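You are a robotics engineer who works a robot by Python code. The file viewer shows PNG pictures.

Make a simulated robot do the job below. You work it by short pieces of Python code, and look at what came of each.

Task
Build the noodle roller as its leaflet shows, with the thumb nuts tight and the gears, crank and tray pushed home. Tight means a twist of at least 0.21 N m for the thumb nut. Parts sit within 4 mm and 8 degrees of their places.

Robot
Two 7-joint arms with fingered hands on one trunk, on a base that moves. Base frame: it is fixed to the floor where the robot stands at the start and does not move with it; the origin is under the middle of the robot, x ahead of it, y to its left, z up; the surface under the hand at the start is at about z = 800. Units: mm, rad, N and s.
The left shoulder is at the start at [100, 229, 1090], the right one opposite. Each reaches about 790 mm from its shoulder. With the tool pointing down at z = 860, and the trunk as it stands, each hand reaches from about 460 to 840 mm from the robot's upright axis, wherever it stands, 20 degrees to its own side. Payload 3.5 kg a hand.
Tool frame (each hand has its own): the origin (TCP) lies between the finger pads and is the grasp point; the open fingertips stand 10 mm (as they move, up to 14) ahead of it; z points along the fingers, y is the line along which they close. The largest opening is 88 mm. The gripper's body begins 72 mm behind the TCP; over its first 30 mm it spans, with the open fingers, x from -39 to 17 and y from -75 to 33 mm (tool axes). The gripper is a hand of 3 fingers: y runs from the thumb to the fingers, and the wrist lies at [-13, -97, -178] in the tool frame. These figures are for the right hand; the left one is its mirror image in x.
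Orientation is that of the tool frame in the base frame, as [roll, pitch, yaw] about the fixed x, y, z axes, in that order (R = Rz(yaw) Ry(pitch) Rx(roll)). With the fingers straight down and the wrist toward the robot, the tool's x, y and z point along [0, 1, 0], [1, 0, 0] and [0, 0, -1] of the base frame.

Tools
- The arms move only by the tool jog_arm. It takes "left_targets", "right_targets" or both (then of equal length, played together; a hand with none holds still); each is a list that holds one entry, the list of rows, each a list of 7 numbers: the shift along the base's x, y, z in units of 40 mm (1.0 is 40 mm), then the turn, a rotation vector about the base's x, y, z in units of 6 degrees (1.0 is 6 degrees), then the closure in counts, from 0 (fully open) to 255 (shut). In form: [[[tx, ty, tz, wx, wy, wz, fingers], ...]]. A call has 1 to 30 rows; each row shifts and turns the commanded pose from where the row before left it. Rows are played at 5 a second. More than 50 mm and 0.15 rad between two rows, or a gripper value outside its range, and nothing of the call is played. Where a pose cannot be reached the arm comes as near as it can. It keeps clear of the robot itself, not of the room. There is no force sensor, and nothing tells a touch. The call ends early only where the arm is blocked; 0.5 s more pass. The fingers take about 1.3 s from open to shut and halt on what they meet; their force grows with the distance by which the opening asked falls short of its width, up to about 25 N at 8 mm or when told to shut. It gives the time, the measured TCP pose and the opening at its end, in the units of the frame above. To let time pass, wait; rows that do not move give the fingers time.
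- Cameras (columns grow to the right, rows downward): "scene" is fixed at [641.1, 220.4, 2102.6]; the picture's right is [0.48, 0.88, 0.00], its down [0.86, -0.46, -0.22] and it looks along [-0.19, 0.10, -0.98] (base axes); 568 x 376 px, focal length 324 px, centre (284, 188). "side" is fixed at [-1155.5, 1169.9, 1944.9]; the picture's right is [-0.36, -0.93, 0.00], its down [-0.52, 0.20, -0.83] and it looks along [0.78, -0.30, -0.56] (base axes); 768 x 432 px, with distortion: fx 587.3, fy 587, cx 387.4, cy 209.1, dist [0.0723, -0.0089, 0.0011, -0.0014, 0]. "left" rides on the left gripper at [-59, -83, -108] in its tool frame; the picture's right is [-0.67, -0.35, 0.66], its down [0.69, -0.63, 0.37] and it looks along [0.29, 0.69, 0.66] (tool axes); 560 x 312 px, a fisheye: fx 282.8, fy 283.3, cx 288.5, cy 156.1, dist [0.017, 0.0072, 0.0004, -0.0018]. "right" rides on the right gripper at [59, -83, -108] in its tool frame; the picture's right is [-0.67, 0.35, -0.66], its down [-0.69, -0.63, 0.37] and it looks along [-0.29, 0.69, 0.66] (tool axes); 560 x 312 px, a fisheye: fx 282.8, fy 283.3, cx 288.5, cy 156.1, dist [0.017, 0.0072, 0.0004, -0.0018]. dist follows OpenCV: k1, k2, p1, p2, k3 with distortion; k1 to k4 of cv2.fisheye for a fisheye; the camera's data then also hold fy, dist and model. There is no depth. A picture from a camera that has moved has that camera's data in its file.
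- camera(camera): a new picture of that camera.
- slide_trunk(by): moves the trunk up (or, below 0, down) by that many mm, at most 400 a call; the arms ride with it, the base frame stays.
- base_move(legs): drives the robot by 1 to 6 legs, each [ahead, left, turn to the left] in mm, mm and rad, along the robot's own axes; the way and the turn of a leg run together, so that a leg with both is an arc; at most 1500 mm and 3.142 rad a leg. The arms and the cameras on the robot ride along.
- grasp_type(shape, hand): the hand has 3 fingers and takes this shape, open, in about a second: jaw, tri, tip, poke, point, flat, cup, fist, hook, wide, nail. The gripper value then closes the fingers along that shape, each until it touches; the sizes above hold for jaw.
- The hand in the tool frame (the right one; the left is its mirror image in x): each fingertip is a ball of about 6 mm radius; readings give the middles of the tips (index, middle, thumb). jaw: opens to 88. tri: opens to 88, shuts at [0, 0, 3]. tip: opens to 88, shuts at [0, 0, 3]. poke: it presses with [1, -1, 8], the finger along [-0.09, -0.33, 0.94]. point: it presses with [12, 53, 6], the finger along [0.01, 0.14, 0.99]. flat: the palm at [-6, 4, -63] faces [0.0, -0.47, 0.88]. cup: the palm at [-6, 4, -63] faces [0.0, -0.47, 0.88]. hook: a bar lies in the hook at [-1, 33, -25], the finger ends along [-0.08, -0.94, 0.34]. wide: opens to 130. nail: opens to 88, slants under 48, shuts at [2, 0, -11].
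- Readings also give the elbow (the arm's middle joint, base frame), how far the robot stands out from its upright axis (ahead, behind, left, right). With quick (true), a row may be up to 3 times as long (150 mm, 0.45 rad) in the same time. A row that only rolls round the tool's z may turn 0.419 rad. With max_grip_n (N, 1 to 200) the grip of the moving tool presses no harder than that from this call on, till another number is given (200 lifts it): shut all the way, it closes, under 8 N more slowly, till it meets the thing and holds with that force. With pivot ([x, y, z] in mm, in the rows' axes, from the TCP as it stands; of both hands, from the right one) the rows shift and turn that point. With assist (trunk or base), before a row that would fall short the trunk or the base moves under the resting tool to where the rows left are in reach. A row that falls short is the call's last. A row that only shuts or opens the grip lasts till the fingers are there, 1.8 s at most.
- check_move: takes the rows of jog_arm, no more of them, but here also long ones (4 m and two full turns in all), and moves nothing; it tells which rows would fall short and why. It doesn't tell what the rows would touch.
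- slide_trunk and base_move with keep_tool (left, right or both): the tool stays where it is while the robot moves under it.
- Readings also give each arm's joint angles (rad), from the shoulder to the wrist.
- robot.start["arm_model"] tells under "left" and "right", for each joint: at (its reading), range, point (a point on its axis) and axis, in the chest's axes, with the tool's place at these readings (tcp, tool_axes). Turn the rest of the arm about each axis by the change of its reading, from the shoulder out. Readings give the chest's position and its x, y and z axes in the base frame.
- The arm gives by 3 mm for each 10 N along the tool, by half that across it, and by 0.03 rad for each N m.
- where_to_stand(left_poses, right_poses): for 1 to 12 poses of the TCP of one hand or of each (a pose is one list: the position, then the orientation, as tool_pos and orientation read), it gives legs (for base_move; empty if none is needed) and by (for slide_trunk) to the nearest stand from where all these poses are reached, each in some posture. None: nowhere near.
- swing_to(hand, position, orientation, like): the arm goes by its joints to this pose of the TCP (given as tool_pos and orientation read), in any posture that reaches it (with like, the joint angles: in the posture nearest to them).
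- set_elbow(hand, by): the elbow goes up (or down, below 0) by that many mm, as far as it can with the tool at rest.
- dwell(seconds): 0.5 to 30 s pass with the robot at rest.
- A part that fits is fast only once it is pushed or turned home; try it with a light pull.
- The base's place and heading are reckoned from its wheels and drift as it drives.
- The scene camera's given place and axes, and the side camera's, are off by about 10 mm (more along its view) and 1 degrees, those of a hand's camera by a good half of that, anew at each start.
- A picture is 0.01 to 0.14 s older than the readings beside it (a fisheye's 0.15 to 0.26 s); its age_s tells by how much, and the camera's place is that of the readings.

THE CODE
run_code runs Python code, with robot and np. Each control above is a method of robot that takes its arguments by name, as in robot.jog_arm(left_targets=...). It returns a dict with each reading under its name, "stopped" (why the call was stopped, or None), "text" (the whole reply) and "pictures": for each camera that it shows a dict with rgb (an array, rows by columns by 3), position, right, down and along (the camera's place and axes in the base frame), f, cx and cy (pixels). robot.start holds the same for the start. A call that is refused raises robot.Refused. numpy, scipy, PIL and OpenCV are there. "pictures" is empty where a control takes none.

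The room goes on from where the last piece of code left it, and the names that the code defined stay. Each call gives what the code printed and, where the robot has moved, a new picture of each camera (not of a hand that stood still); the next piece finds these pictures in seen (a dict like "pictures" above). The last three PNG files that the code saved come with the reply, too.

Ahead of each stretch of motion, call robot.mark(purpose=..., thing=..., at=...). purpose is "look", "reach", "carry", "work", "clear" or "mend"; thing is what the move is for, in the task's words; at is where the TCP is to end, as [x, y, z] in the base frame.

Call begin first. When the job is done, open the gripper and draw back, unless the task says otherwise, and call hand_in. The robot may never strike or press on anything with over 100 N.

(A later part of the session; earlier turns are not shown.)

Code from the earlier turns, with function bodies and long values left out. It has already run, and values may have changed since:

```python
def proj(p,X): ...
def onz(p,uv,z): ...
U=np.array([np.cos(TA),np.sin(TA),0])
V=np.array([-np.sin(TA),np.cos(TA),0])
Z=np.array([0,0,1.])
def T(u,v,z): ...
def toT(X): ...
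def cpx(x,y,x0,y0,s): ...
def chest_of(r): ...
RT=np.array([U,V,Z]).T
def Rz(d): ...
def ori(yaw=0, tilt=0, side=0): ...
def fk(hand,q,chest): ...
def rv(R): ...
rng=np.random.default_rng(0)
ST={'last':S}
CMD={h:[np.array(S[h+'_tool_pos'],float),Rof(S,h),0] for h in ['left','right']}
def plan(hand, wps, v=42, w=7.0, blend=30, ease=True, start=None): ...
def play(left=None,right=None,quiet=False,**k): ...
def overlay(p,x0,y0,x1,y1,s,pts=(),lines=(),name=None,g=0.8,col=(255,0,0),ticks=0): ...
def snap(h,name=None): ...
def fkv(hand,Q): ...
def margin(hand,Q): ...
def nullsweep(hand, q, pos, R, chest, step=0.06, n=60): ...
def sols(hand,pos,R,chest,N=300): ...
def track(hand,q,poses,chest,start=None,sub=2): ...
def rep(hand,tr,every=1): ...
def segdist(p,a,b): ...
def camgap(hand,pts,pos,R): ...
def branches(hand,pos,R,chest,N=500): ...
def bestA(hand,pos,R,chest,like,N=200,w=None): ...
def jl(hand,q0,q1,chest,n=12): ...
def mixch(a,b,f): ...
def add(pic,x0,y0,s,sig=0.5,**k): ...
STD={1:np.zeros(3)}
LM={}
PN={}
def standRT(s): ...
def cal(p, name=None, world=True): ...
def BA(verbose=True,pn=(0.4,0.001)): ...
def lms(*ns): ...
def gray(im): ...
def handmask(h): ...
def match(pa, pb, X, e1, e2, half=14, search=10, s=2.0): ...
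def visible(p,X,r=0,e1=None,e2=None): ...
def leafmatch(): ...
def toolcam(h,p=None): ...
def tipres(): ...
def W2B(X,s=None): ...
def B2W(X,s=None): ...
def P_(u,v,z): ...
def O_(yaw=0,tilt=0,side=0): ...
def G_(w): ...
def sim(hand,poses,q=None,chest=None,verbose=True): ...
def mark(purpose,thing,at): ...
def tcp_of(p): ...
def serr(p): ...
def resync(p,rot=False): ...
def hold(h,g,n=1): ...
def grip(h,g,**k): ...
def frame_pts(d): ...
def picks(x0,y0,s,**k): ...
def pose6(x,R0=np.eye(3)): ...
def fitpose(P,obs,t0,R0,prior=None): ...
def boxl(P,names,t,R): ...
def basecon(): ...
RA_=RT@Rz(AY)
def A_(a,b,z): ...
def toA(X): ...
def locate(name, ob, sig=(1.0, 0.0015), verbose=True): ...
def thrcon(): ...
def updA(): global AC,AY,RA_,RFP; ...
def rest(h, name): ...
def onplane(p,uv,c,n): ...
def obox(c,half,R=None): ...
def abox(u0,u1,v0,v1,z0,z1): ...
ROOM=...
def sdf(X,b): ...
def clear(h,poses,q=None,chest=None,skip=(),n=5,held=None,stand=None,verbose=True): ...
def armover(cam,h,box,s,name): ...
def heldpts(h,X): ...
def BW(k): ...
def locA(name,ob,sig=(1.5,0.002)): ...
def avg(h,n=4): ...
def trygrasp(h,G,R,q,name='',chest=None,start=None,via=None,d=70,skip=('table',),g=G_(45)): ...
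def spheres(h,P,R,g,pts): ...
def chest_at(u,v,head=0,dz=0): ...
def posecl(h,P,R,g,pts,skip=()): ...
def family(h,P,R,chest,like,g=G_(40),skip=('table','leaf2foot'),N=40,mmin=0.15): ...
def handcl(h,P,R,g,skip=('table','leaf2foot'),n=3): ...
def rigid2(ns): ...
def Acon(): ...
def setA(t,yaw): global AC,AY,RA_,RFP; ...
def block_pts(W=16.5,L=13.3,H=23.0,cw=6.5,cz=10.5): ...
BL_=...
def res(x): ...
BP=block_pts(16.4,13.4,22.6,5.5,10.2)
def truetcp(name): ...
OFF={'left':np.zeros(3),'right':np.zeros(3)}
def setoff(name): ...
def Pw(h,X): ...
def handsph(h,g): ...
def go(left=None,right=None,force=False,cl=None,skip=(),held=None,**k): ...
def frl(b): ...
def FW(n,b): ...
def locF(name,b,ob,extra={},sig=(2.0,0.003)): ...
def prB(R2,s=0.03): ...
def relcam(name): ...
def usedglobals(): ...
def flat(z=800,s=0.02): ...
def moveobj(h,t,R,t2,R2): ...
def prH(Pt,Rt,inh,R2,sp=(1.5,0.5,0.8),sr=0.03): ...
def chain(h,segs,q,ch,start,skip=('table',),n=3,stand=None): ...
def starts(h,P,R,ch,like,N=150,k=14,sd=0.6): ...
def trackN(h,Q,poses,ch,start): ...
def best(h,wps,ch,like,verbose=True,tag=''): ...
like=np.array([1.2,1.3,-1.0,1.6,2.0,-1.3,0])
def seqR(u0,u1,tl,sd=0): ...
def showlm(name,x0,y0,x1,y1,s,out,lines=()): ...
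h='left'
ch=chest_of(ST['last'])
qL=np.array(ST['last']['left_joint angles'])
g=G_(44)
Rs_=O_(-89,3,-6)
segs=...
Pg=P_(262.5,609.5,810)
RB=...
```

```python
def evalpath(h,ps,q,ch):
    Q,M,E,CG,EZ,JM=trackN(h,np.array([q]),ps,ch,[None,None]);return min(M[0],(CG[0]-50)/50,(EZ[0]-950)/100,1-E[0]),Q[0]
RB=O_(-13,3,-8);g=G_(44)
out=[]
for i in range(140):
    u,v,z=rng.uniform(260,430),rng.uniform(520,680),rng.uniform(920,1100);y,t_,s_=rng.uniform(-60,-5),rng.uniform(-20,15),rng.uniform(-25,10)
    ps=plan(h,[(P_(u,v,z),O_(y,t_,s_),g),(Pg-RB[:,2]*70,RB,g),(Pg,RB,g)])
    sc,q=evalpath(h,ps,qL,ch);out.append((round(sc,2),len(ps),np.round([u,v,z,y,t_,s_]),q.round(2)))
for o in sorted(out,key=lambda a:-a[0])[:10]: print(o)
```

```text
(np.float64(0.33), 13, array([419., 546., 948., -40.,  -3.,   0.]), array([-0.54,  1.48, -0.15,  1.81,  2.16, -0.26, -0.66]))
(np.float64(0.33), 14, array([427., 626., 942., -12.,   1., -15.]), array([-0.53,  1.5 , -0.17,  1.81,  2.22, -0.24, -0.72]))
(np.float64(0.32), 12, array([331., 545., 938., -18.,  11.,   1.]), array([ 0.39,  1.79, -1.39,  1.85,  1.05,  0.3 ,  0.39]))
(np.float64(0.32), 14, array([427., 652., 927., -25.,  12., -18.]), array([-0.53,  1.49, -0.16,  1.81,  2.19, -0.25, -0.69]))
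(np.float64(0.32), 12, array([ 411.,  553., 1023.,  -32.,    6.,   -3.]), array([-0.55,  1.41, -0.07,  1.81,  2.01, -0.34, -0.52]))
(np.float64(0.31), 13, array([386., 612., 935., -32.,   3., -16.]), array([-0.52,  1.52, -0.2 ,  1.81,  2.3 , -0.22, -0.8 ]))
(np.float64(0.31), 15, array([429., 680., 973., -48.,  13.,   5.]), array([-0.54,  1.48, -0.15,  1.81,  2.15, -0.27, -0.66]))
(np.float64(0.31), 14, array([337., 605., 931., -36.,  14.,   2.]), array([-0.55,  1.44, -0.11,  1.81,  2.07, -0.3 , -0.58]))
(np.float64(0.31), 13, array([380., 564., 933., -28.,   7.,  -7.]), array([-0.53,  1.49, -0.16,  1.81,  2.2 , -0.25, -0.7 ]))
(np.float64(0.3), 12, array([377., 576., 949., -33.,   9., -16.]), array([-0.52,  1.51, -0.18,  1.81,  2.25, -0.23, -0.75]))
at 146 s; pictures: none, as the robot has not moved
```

```python
wps=[(P_(415,550,1020),O_(-32,8,-3),g),(Pg-RB[:,2]*70,RB,g)]
mark('reach','brass block',Pg)
r=go(left=plan(h,wps),cl=20)
rest(h,'b1a');p=relcam('b1a')
t1=T(262.5,609.5,800);R1=RT@Rz(-13)
c=proj(p,[t1+Z*11])[0].astype(int);print(c-50)
overlay(p,c[0]-50,c[1]-50,c[0]+50,c[1]+50,11,[],[boxl(BP,l,t1,R1) for l in BL_],name='o2.png')
showlm('b1a',0,0,560,312,2.4,'o1.png')
```

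```text
left ok rows 11 min margin 0.30 j1 row 10 err 0.0 camgap 96 max dq 0.36 elbow zmin 1202 end elb [ -76.  668. 1202.] q [-0.85  1.47  0.32  1.91  2.1  -0.45 -0.45]
  clear: [('mill', (20, 'fing', 10)), ('rollers', (27, 'fing', 10)), ('table', (69, 'thumb', 10)), ('leafback', (114, 'fing', 4))]
t 148.7 stopped None base [-73.6, 111.6, 0.324] chest [-77.3, 111.5, 1197.9]
left T [260.3 618.5 881.8] err [-0.5 -1.4  2.6] rot err [ 0.04 -0.25  0.1 ] w 43.7 elb [ -86.  665. 1194.] q [-0.84  1.44  0.35  1.91  2.06 -0.5  -0.41]
left settled [261.8 619.2 881.8] err [ 0.7 -0.6  2.6] [ 0.1  -0.1   0.09]
[299 165]
at 149 s; pictures: scene, right, left, side, o2.png, o1.png
```

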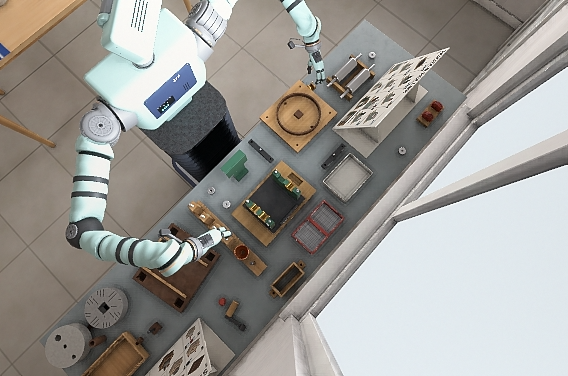

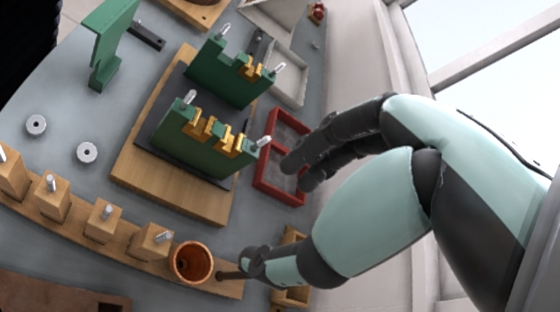

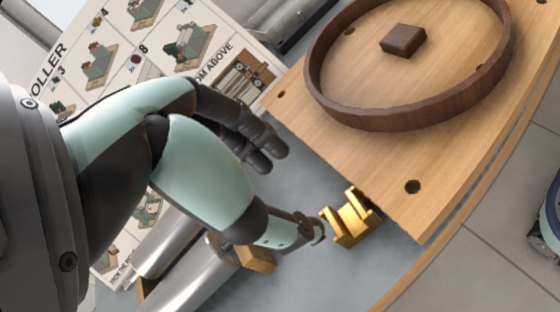

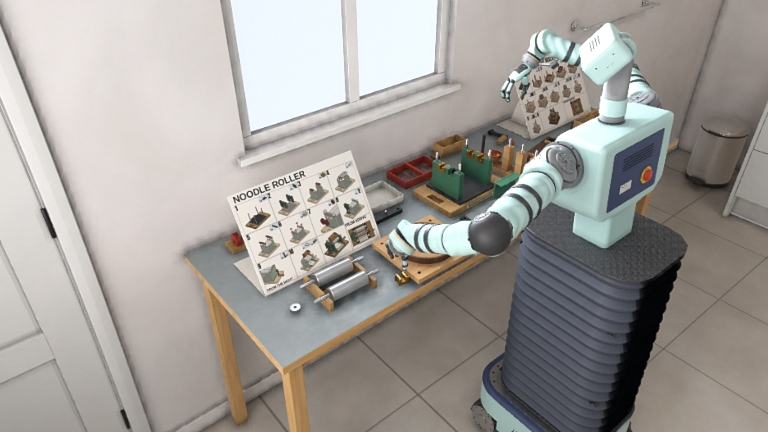

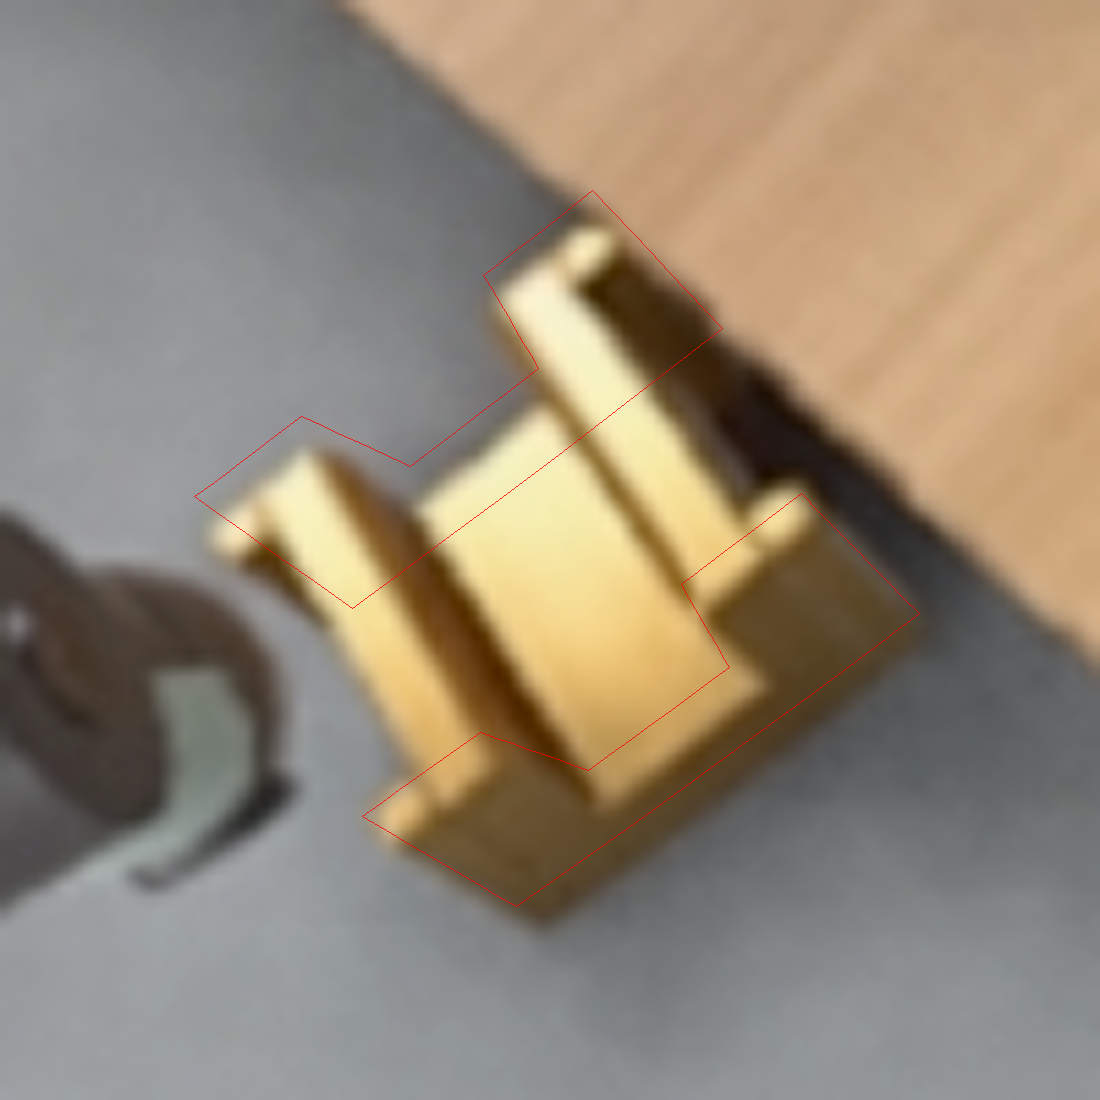

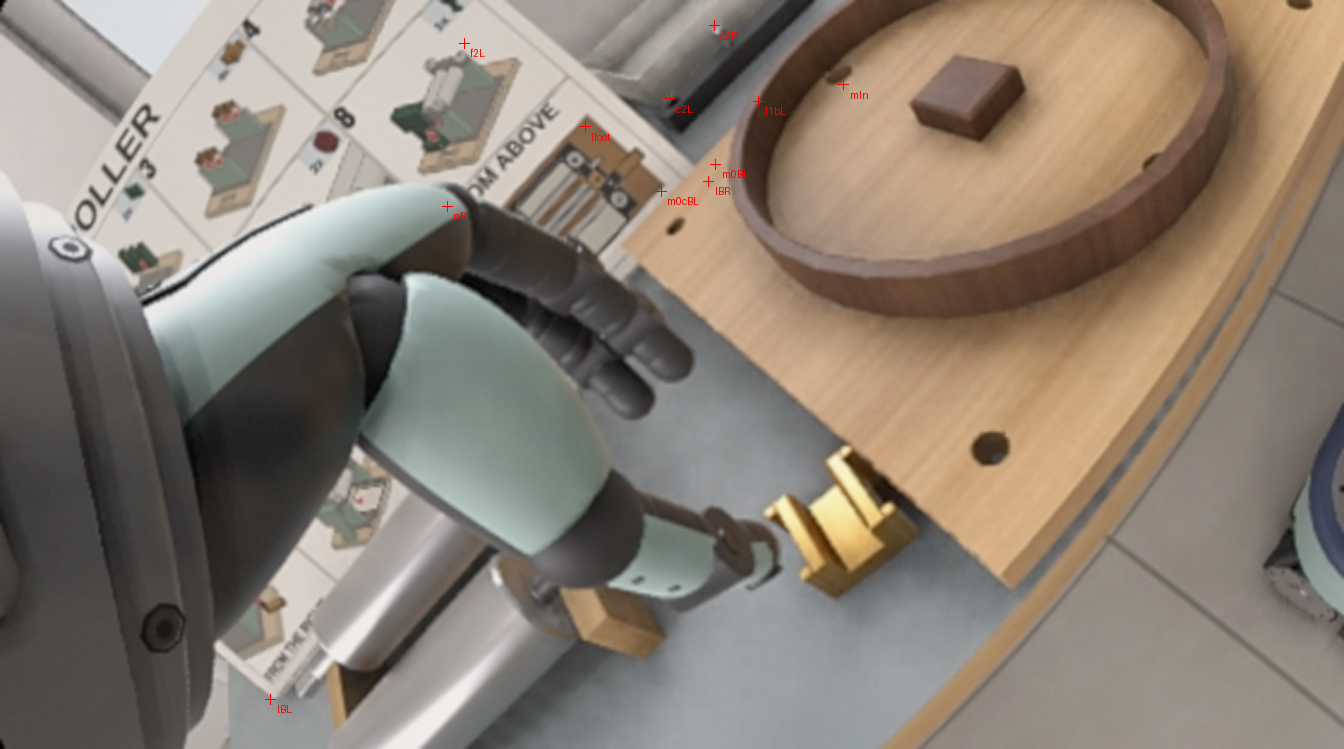

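```python
locate('b1a',picks(0,0,2.4,mIn=(838,74),mBR=(1298,0)),sig=(1.0,0.002))
Pt,Rt=truetcp('b1a');print('true-cmd',toT(Pt-B2W(CMD[h][0])).round(1))
PN['b1a']=np.zeros(6)
ob=picks(299,165,11,tBR=(600,222),ctBR=(492,300),ctBL=(312,450),tBL=(203,535),tFR=(815,500),bFR=(930,632),tFL=(375,835),bFL=(540,930),ctFR=(695,605),ctFL=(495,760))
tb,Rb=fitpose(BP,{'b1a':ob},t1,R1,lambda t,R: np.r_[(t[2]-800)*5,R[:2,2]/0.002])
yb=np.degrees(np.arctan2(*(RT.T@Rb)[[1,0],0]));print(yb)
p=cal('b1a')
for nm,(x,y),z in [('FL',(1008,588),840),('BL',(625,243),840),('mid',(855,448),840),('holeFL',(990,448),840),('holeBL',(675,226),840)]:
    print(nm,toT(onz(p,cpx(x,y,0,0,2.4),z)).round(1))
lms('mBR','mcBR','mIn')
```

```text
locate b1a [-0.4  0.2 -0.4] [ 0.11 -0.   -0.08] rms px 62.32
true-cmd [ 0.2 -0.4  2.1]
rms 0.41 max 1.08 t [262.9 609.7 800. ] sd [0.2 0.1 0.1] [0.06 0.06 0.42]
[[ 0.98   0.198  0.   ]
 [-0.198  0.98  -0.   ]
 [-0.     0.     1.   ]]
-11.413873792425113
FL [201.6 594.  840. ]
BL [417.5 584.9 840. ]
mid [257.5 591.9 840. ]
holeFL [227.5 571.4 840. ]
holeBL [395.9 566.9 840. ]
mBR [400.6 366.2 832.9]
mcBR [424.  343.2 833.8]
mIn [392.9 466.9 825.3]
at 149 s; pictures: none, as the robot has not moved
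```

```python
c1=onz(p,cpx(1008,588,0,0,2.4),833).ravel();c2=onz(p,cpx(625,243,0,0,2.4),833).ravel();c3=LM['mcBR'];print(toT(c1),toT(c2),toT(c3))
e1=(c2-c1)/np.linalg.norm(c2-c1);e2=np.cross(Z,e1);Wd=(c2-c3)@e2;Ln=np.linalg.norm(c2-c1);print(Wd,Ln,np.degrees(np.arctan2(e1@V,e1@U)))
cc=(c1+c2)/2-e2*Wd/2
ROOM['mill']=obox([cc[0],cc[1],816.5],[Ln/2,Wd/2,16.5],np.c_[e1,e2,Z])
ROOM['ring']=obox([cc[0],cc[1],843],[95,95,14],np.c_[e1,e2,Z])
for yaw in (-11.4,-8,-5):
  for side in (-4,-8,-12):
    for w in (38,42):
        print(yaw,side,w,handcl(h,tb+Z*10.5,ori(yaw,2,side),G_(w),n=2))
```

```text
[203.77003674 593.63877596 833.        ] [429.88584579 584.10779533 833.        ] [423.98734422 343.21764077 833.75122977]
240.92485137909486 226.31658952635718 -2.4136388437470755
-11.4 -4 38 [(1.7, 'mill', 'fing'), (16.8, 'rollers', 'palm')]
-11.4 -4 42 [(1.5, 'mill', 'fing'), (16.8, 'rollers', 'palm')]
-11.4 -8 38 [(3.0, 'mill', 'fing'), (11.5, 'rollers', 'palm')]
-11.4 -8 42 [(2.8, 'mill', 'fing'), (11.5, 'rollers', 'palm')]
-11.4 -12 38 [(3.3, 'mill', 'fing'), (6.3, 'rollers', 'palm')]
-11.4 -12 42 [(3.0, 'mill', 'fing'), (6.3, 'rollers', 'palm')]
-8 -4 38 [(3.6, 'mill', 'fing'), (16.7, 'rollers', 'palm')]
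-8 -4 42 [(3.5, 'mill', 'fing'), (16.7, 'rollers', 'palm')]
-8 -8 38 [(4.9, 'mill', 'fing'), (11.5, 'rollers', 'palm')]
-8 -8 42 [(4.7, 'mill', 'fing'), (11.5, 'rollers', 'palm')]
-8 -12 38 [(4.8, 'mill', 'fing'), (6.4, 'rollers', 'palm')]
-8 -12 42 [(4.6, 'mill', 'fing'), (6.4, 'rollers', 'palm')]
-5 -4 38 [(5.3, 'mill', 'fing'), (16.6, 'rollers', 'palm')]
-5 -4 42 [(5.3, 'mill', 'fing'), (16.6, 'rollers', 'palm')]
-5 -8 38 [(6.2, 'mill', 'fing'), (11.6, 'rollers', 'palm')]
-5 -8 42 [(6.1, 'mill', 'fing'), (11.6, 'rollers', 'palm')]
-5 -12 38 [(6.1, 'mill', 'fing'), (6.6, 'rollers', 'palm')]
-5 -12 42 [(6.0, 'mill', 'fing'), (6.6, 'rollers', 'palm')]
at 149 s; pictures: none, as the robot has not moved
```

```python
g=G_(40);RB=O_(-9.5,2,-6);Pg=W2B(tb+Z*10.3-Z*2.0-Rb[:,0]*0.3)
mark('reach','brass block',Pg)
r=go(left=plan(h,[(Pg-RB[:,2]*32,RB,g),(Pg+Z*2,RB,g)],v=18),cl=2,skip=('table',))
p=rest(h,'b1b');p=cal('b1b')
overlay(p,220,110,400,280,6,[],[boxl(BP,l,tb,Rb) for l in BL_],name='o2.png')
```

```text
left ok rows 5 min margin 0.36 j1 row 0 err 0.0 camgap 102 max dq 0.15 elbow zmin 1178 end elb [ -44.  670. 1178.] q [-0.53  1.51 -0.17  1.85  1.74 -0.2  -0.24]
  clear: [('mill', (3, 'fing', 4)), ('rollers', (14, 'palm', 4)), ('ring', (28, 'fing', 4)), ('leaflet', (147, 'fing', 4))]
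t 150.1 stopped None base [-73.6, 111.6, 0.324] chest [-76.8, 112.4, 1197.2]
left T [261.6 605.8 811.6] err [-0.7 -4.   1.3] rot err [ 0.08 -0.11  0.07] w 40.5 elb [ -34.  672. 1190.] q [-0.55  1.56 -0.2   1.87  1.72 -0.13 -0.21]
left settled [262.7 606.9 812.8] err [ 0.2 -2.9  2.5] [-0.07 -0.14  0.02]
at 150 s; pictures: scene, left, side, o2.png
```

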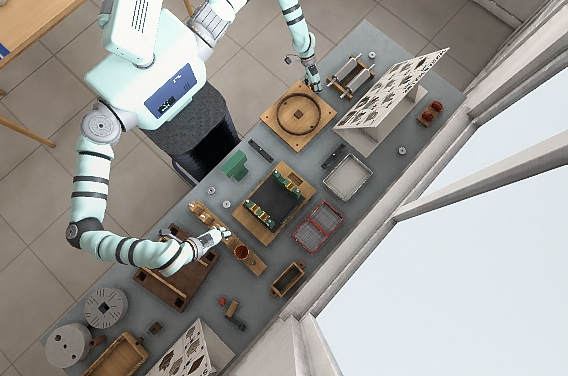

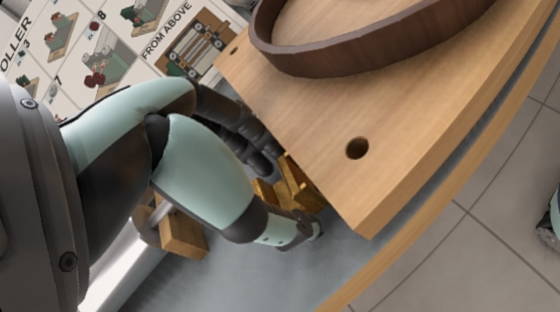

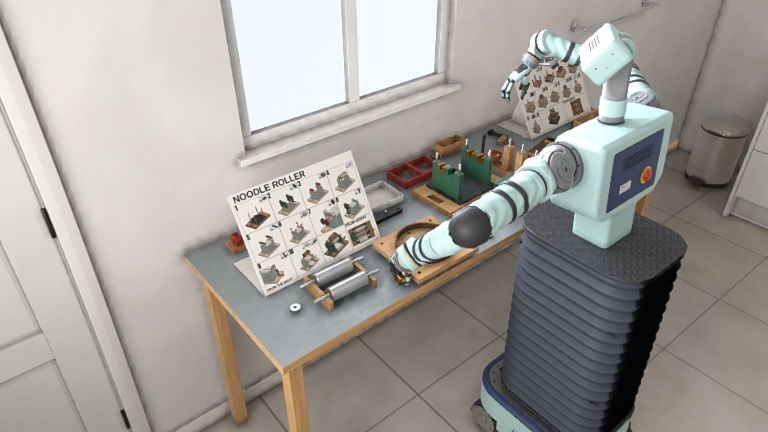

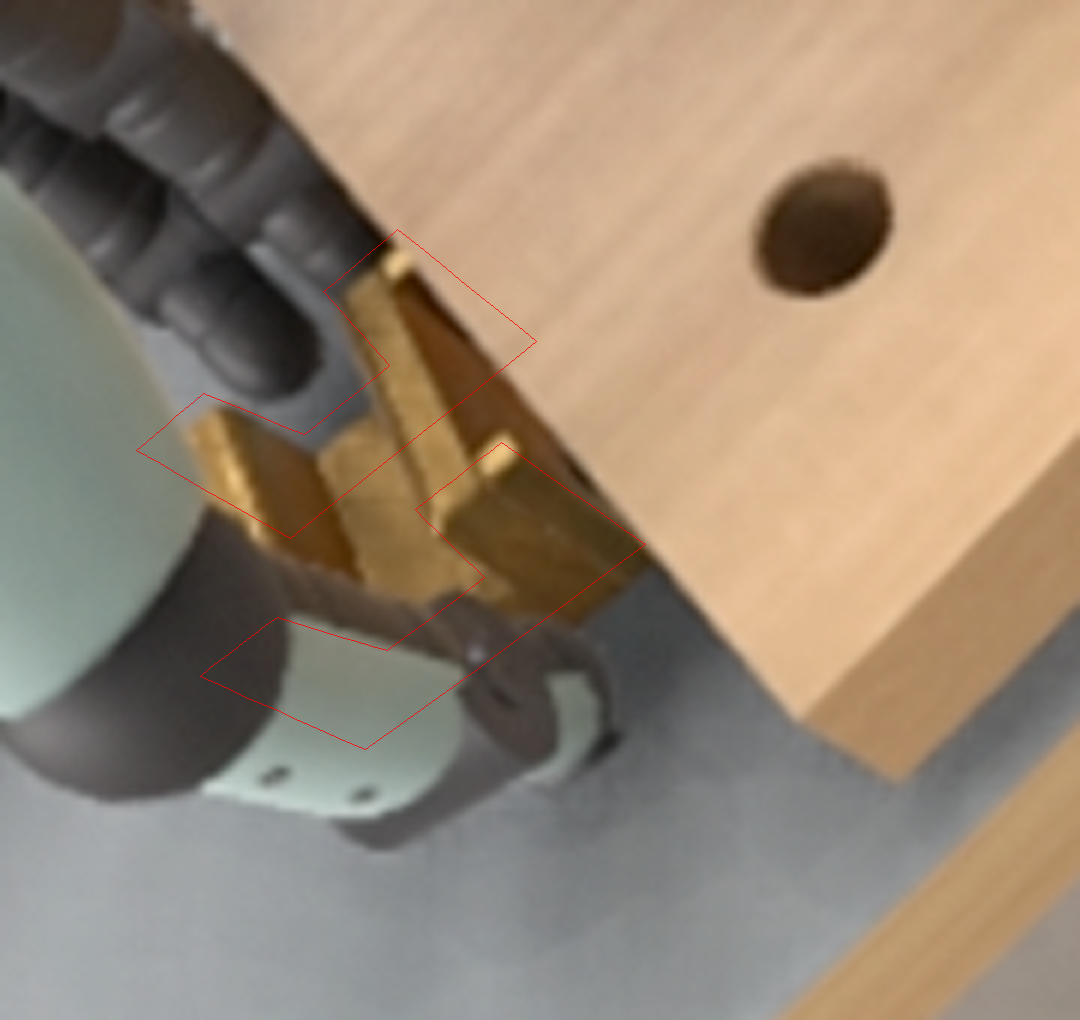

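```python
r=play(left=[(CMD[h][0]+T(-0.8,2.6,-2.2),CMD[h][1],g)])
p=rest(h,'b1c');p=cal('b1c')
overlay(p,220,110,400,280,6,[],[boxl(BP,l,tb,Rb) for l in BL_],name='o2.png')
```

```text
t 150.7 stopped None base [-73.6, 111.6, 0.324] chest [-77.1, 112.2, 1197.2]
left T [262.3 609.4 811. ] err [ 0.8 -3.   2.9] rot err [ 0.08 -0.11 -0.04] w 40.2 elb [ -41.  668. 1187.] q [-0.56  1.53 -0.17  1.86  1.75 -0.16 -0.25]
left settled [261.2 609.8 809.7] err [-0.6 -2.6  1.6] [ 0.06 -0.19 -0.04]
at 151 s; pictures: scene, side, o2.png
```

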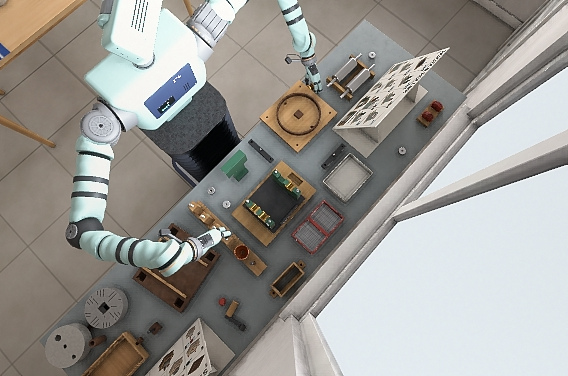

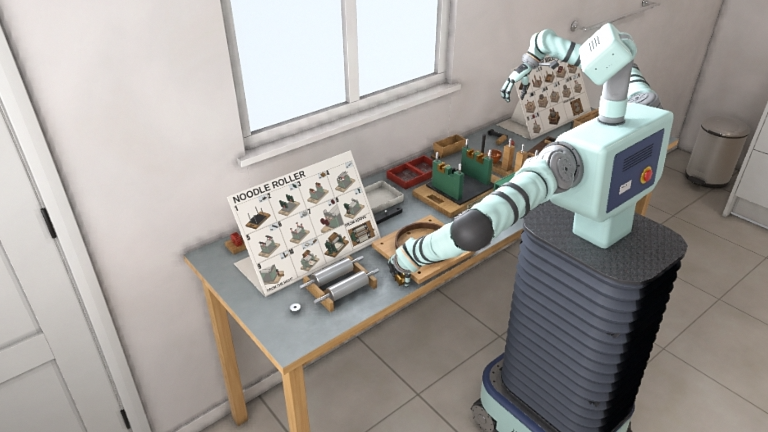

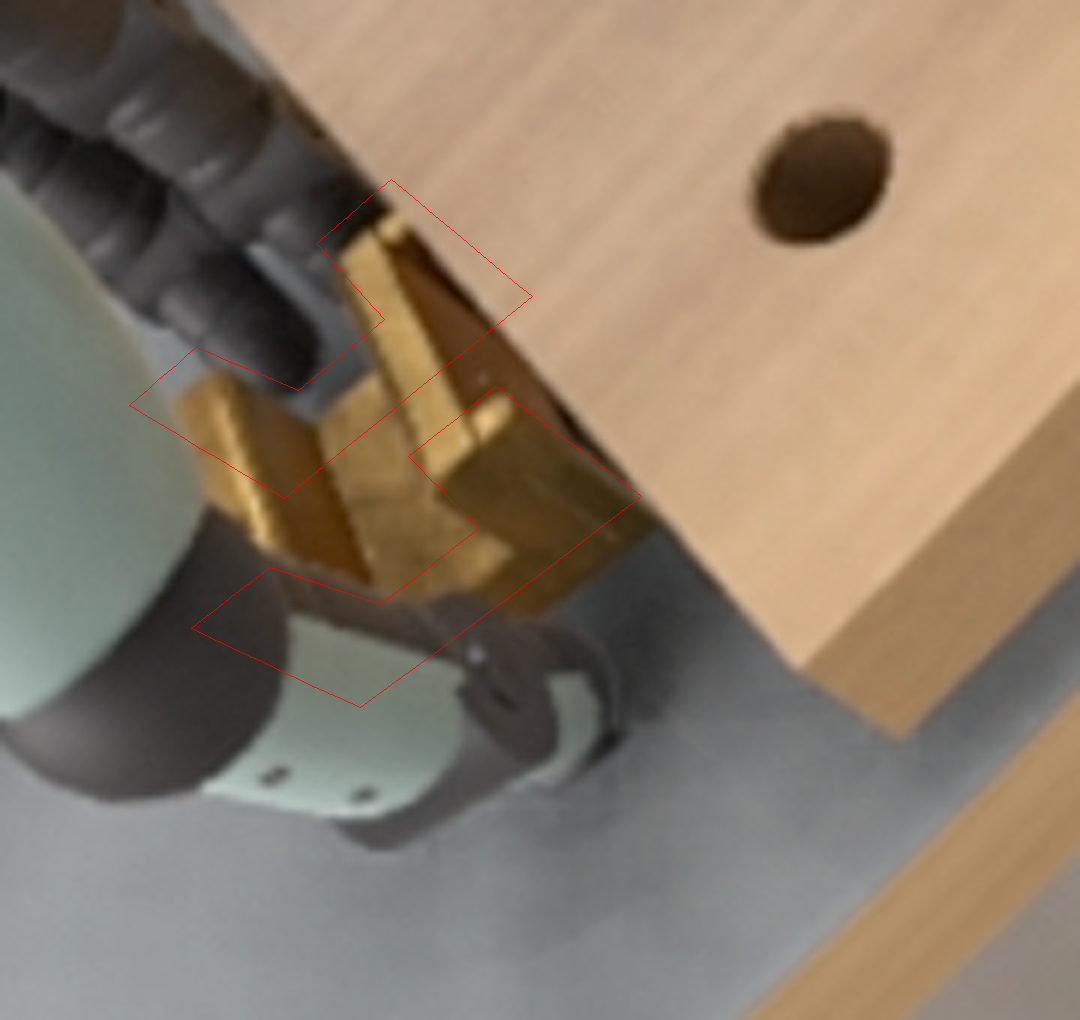

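```python
r=grip(h,255,max_grip_n=8)
Pa,Ra=CMD[h][0],CMD[h][1]
mark('carry','brass block',A_(-22.3,74.5,918))
r=play(left=[(Pa+Z*dz+V*dv,Ra,255) for dz,dv in ((2.5,0.5),(7,2),(16,4),(30,5))]);print(r['left_fingertips'])
p=rest(h,'b1d');p=cal('b1d')
tb=tb+Z*30+V*5
overlay(p,220,110,400,280,6,[],[boxl(BP,l,tb,Rb) for l in BL_],name='o2.png')
```

```text
t 152.3 stopped None base [-73.6, 111.6, 0.324] chest [-76.9, 112.2, 1197.2]
left T [262.3 609.3 811. ] err [ 0.8 -3.1  2.9] rot err [ 0.08 -0.11 -0.04] w 20.9 elb [ -41.  668. 1187.] q [-0.56  1.53 -0.17  1.86  1.75 -0.16 -0.25]
[[-5.3, 16.1, 4.1], [9.3, 15.8, 2.7], [0.0, -18.1, 3.2]]
t 153.4 stopped None base [-73.6, 111.6, 0.324] chest [-76.8, 112.3, 1197.2]
left T [262.2 612.9 839.5] err [ 0.7 -4.5  1.4] rot err [ 0.19 -0.13 -0.04] w 20.1 elb [ -47.  670. 1208.] q [-0.73  1.57  0.03  1.91  1.85 -0.19 -0.29]
[[-3.3, 16.0, 4.5], [8.5, 16.3, 4.6], [0.0, -18.1, 3.2]]
left settled [262.3 613.3 839.8] err [ 0.5 -4.   1.6] [ 0.12 -0.19 -0.08]
at 153 s; pictures: scene, left, side, o2.png
```

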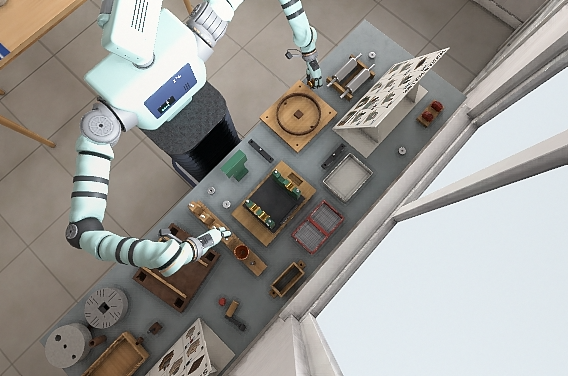

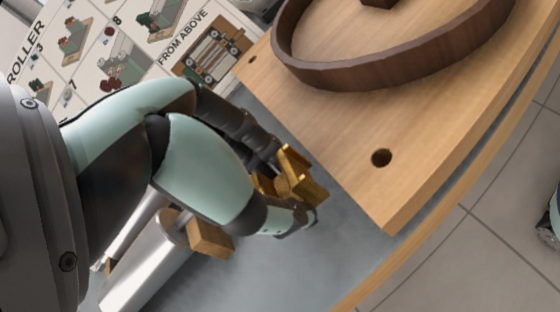

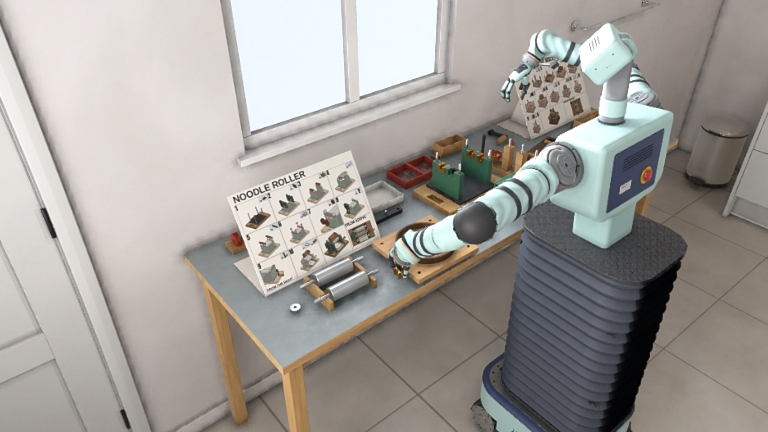

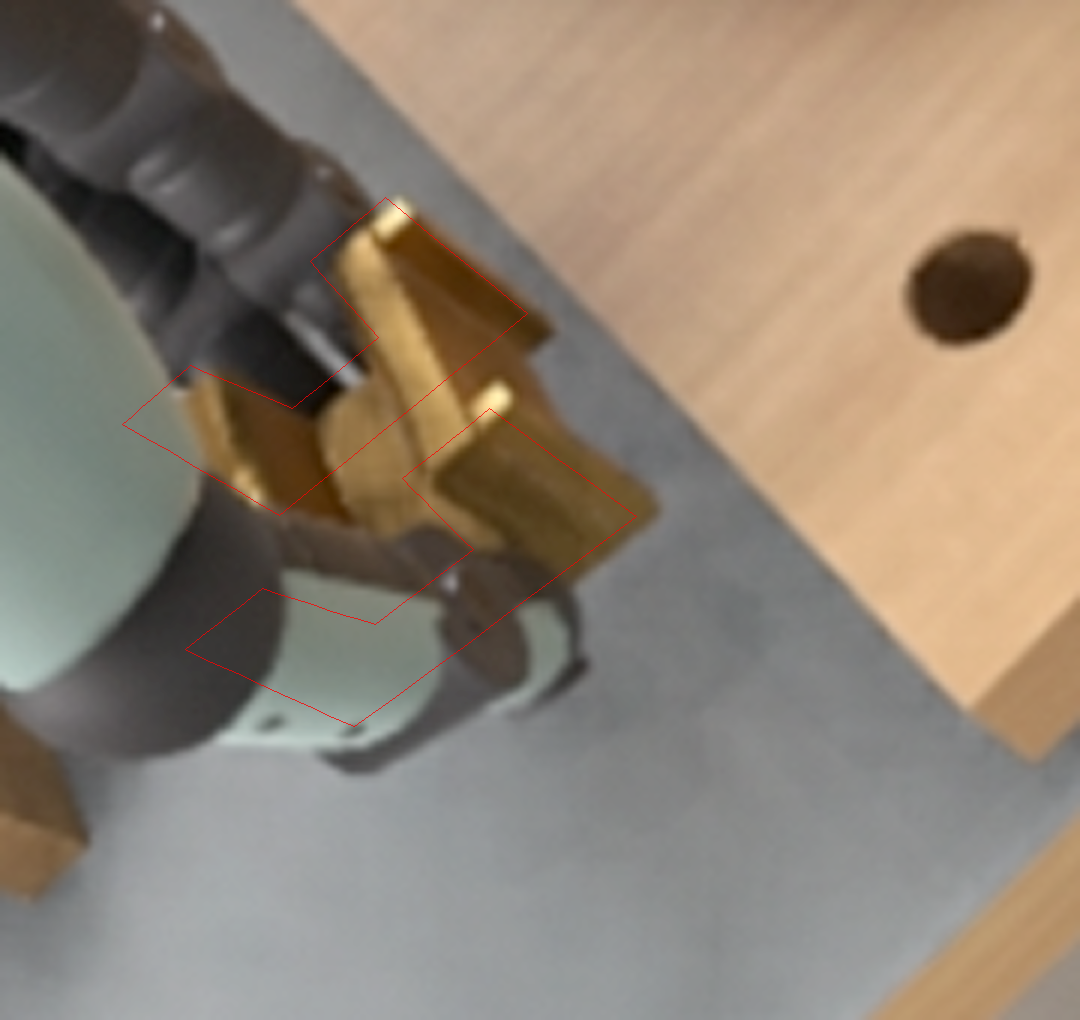

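```python
def toolfor(h,it,iR,t2,R2):
    Rs,ts=standRT(ST['stand']);Rt=R2@iR.T;return Pw(h,t2-Rt@it),Rs.T@Rt
Pt,Rt=truetcp('b1d')
ob=picks(220,110,6,tBR=(403,195),ctBR=(335,258),ctBL=(208,372),tFR=(515,395),ctFR=(430,478),bFR=(662,510),bBR=(555,325))
tb,Rb=fitpose(BP,{'b1d':ob},tb,Rb,prH(Pt,Rt,np.array([-1.5,-1.2,10.5]),Rb))
it,iR=Rt.T@(tb-Pt),Rt.T@Rb;print(it.round(1))
t2=A_(-22.3,74.5,938);R2=RA_@Rz(-90)
P,R=toolfor(h,it,iR,t2,R2)
held=np.array([iR@x+it for x in BP.values()])
Pa,Ra=CMD[h][0],CMD[h][1]
wps=[(Pa+Z*55+U*15,Ra,None),(P_(420,430,990),O_(-55,2,-6),None),(P+Z*50+V*20,R,None),(P+Z*30,R,None),(P,R,None)]
ps=plan(h,wps,v=36)
r=go(left=ps,held=held,cl=8,skip=('table','frameL'))
tb,Rb=t2,R2
rest(h,'b1h');p=cal('b1h');snap('right','b1hR')
bl=[boxl(BP,l,tb,Rb) for l in BL_]
overlay(p,190,60,430,312,5,[],frl(74.5)+bl,name='o1.png')
overlay(cal('b1hR'),180,0,300,110,10,[],frl(74.5)+bl,name='o2.png')
```

```text
rms 0.67 max 1.58 t [261.2 613.1 829.2] sd [0.3 0.2 0.3] [0.62 0.56 0.47]
[[ 0.984  0.175  0.023]
 [-0.176  0.984  0.   ]
 [-0.022 -0.004  1.   ]]
[ 0.7 -1.5 10.5]
left ok rows 18 min margin 0.25 j1 row 1 err 0.1 camgap 87 max dq 0.38 elbow zmin 1092 end elb [ 274.  487. 1092.] q [ 1.08  0.66 -0.81  1.38  2.13 -1.5  -0.36]
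  clear: [('mill', (15, 'held', 0)), ('rod-5474', (15, 'held', 17)), ('rollers', (21, 'fing', 0)), ('ring', (34, 'held', 0))]
t 157.9 stopped None base [-73.6, 111.6, 0.324] chest [-74.6, 111.5, 1202.4]
left T [470.3 196.9 950.4] err [-0.  -3.2  1.8] rot err [-0.07 -0.13 -0.01] w 20.9 elb [ 273.  488. 1095.] q [ 1.07  0.66 -0.8   1.39  2.12 -1.5  -0.35]
left settled [471.8 198.  951.6] err [ 1.5 -2.   3.1] [-0.04 -0.26 -0.  ]
at 158 s; pictures: scene, left, side, o1.png, o2.png
```

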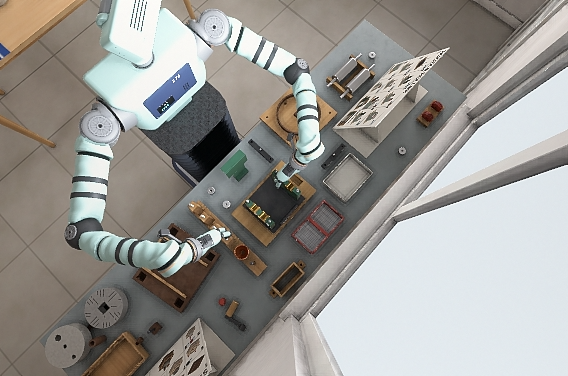

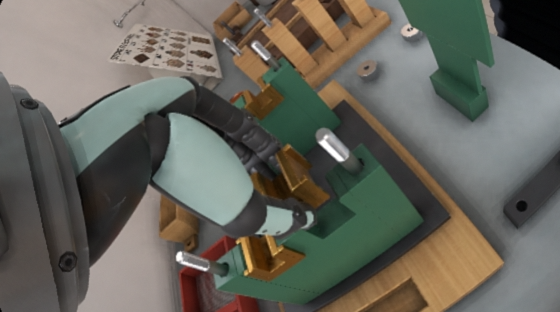

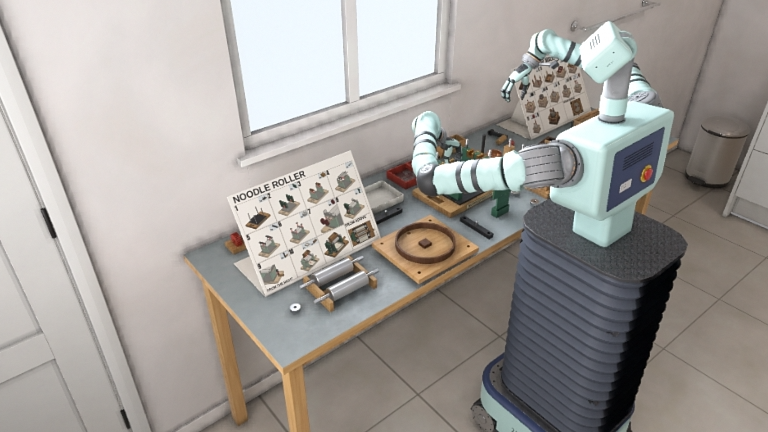

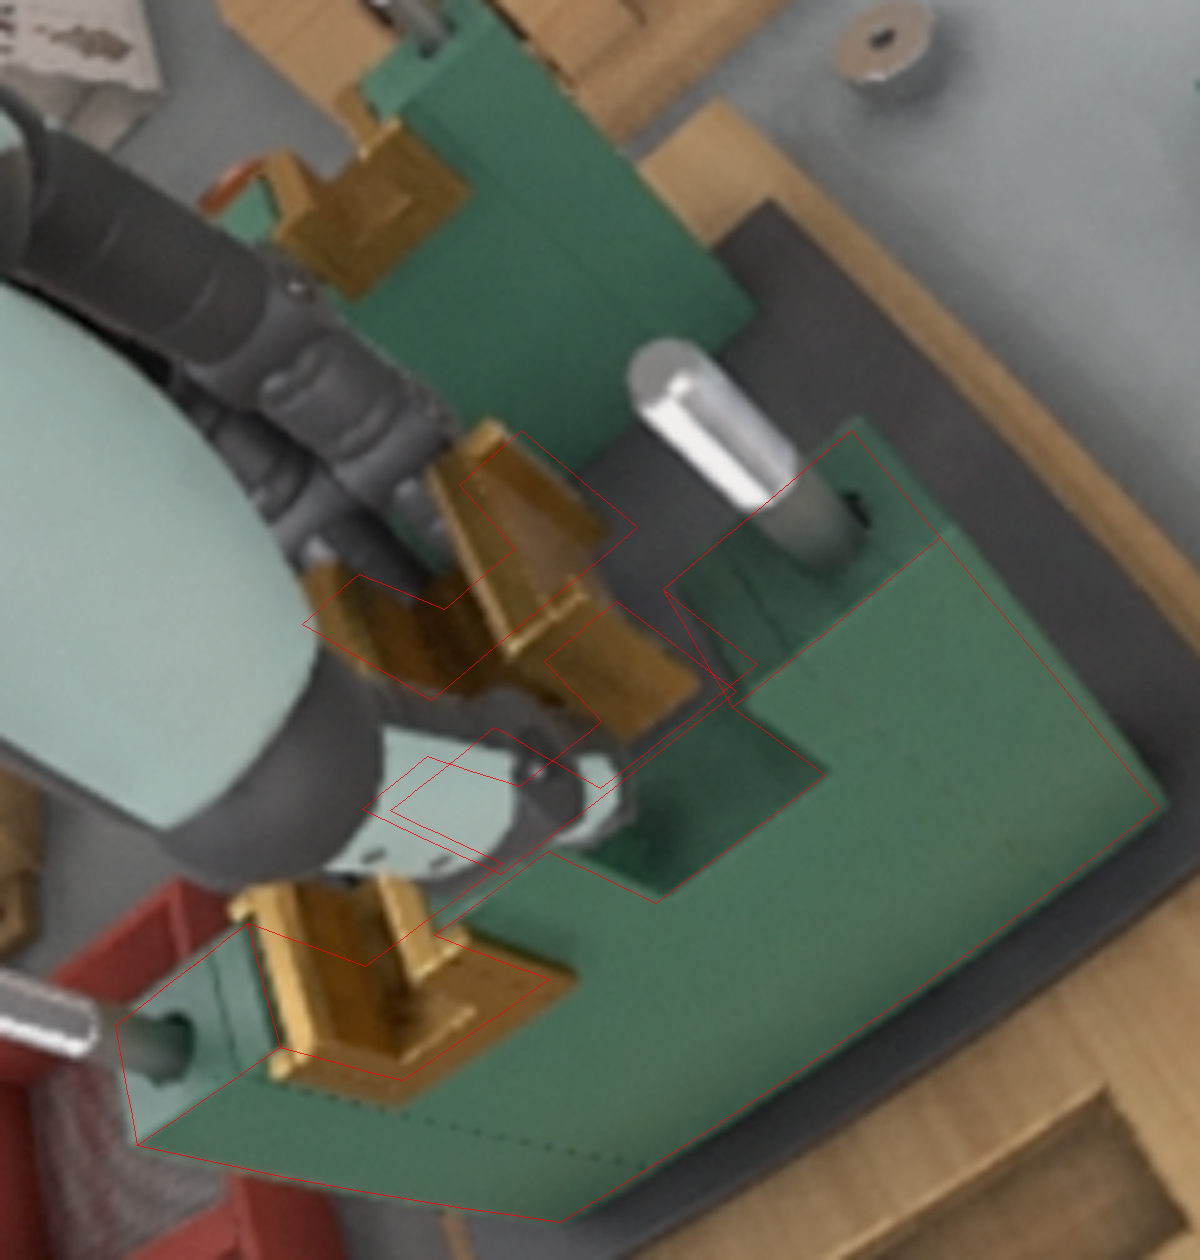

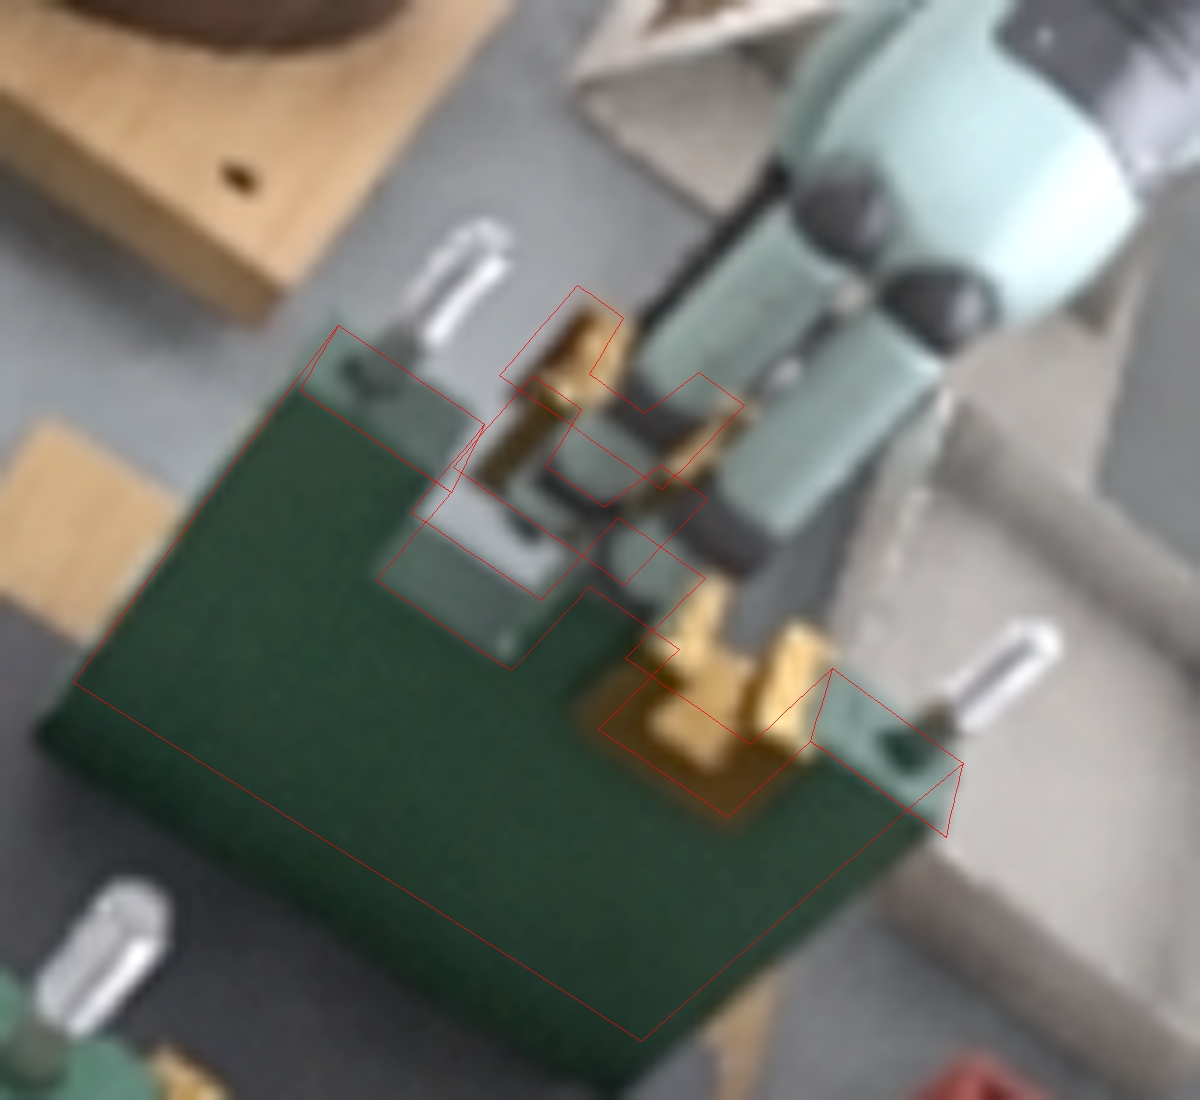

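```python
fL=picks(190,60,5,tFR=(950,528),tBR=(862,415),tiFR=(745,700),tiBR=(668,583),soFR=(830,770),siFR=(660,897),bFR=(1170,803),bFL=(565,1220),tFL=(137,1143),tBL=(118,1025),hL=(165,1045))
locF('b1h',74.5,fL,sig=(3,0.003))
Pt,Rt=truetcp('b1h');print('true-cmd',toT(Pt-B2W(CMD[h][0])).round(1))
OFF[h]=Pt-B2W(CMD[h][0])
ob=picks(190,60,5,tBR=(492,418),ctBR=(430,470),ctBL=(320,562),tFR=(588,590),ctFR=(512,655),bFR=(700,685),bBR=(612,532))
tb,Rb=fitpose(BP,{'b1h':ob},t2,R2,prH(Pt,Rt,it,R2))
print(toA(tb).round(1),np.degrees(RA_.T@rv(Rb@R2.T)).round(1),(Rt.T@(tb-Pt)).round(1))
bl=[boxl(BP,l,tb,Rb) for l in BL_]
overlay(cal('b1h'),230,120,380,260,8,[],frl(74.5)+bl,name='o1.png')
overlay(cal('b1hR'),210,15,280,85,15,[],frl(74.5)+bl,name='o2.png')
```

```text
locate b1h [ 1.1 -1.1 -1.9] [-0.03  0.12 -0.14] rms px 0.57
true-cmd [ 3.  -3.   1.2]
rms 0.73 max 2.12 t [474.  198.1 939.1] sd [0.3 0.3 0.4] [0.55 0.65 0.45]
[[ 0.013  0.999 -0.039]
 [-1.     0.014  0.011]
 [ 0.011  0.039  0.999]]
[-18.4  71.8 939.1] [-0.6 -2.2  0.1] [ 1.6 -1.8 10.5]
at 158 s; pictures: o1.png, o2.png
```

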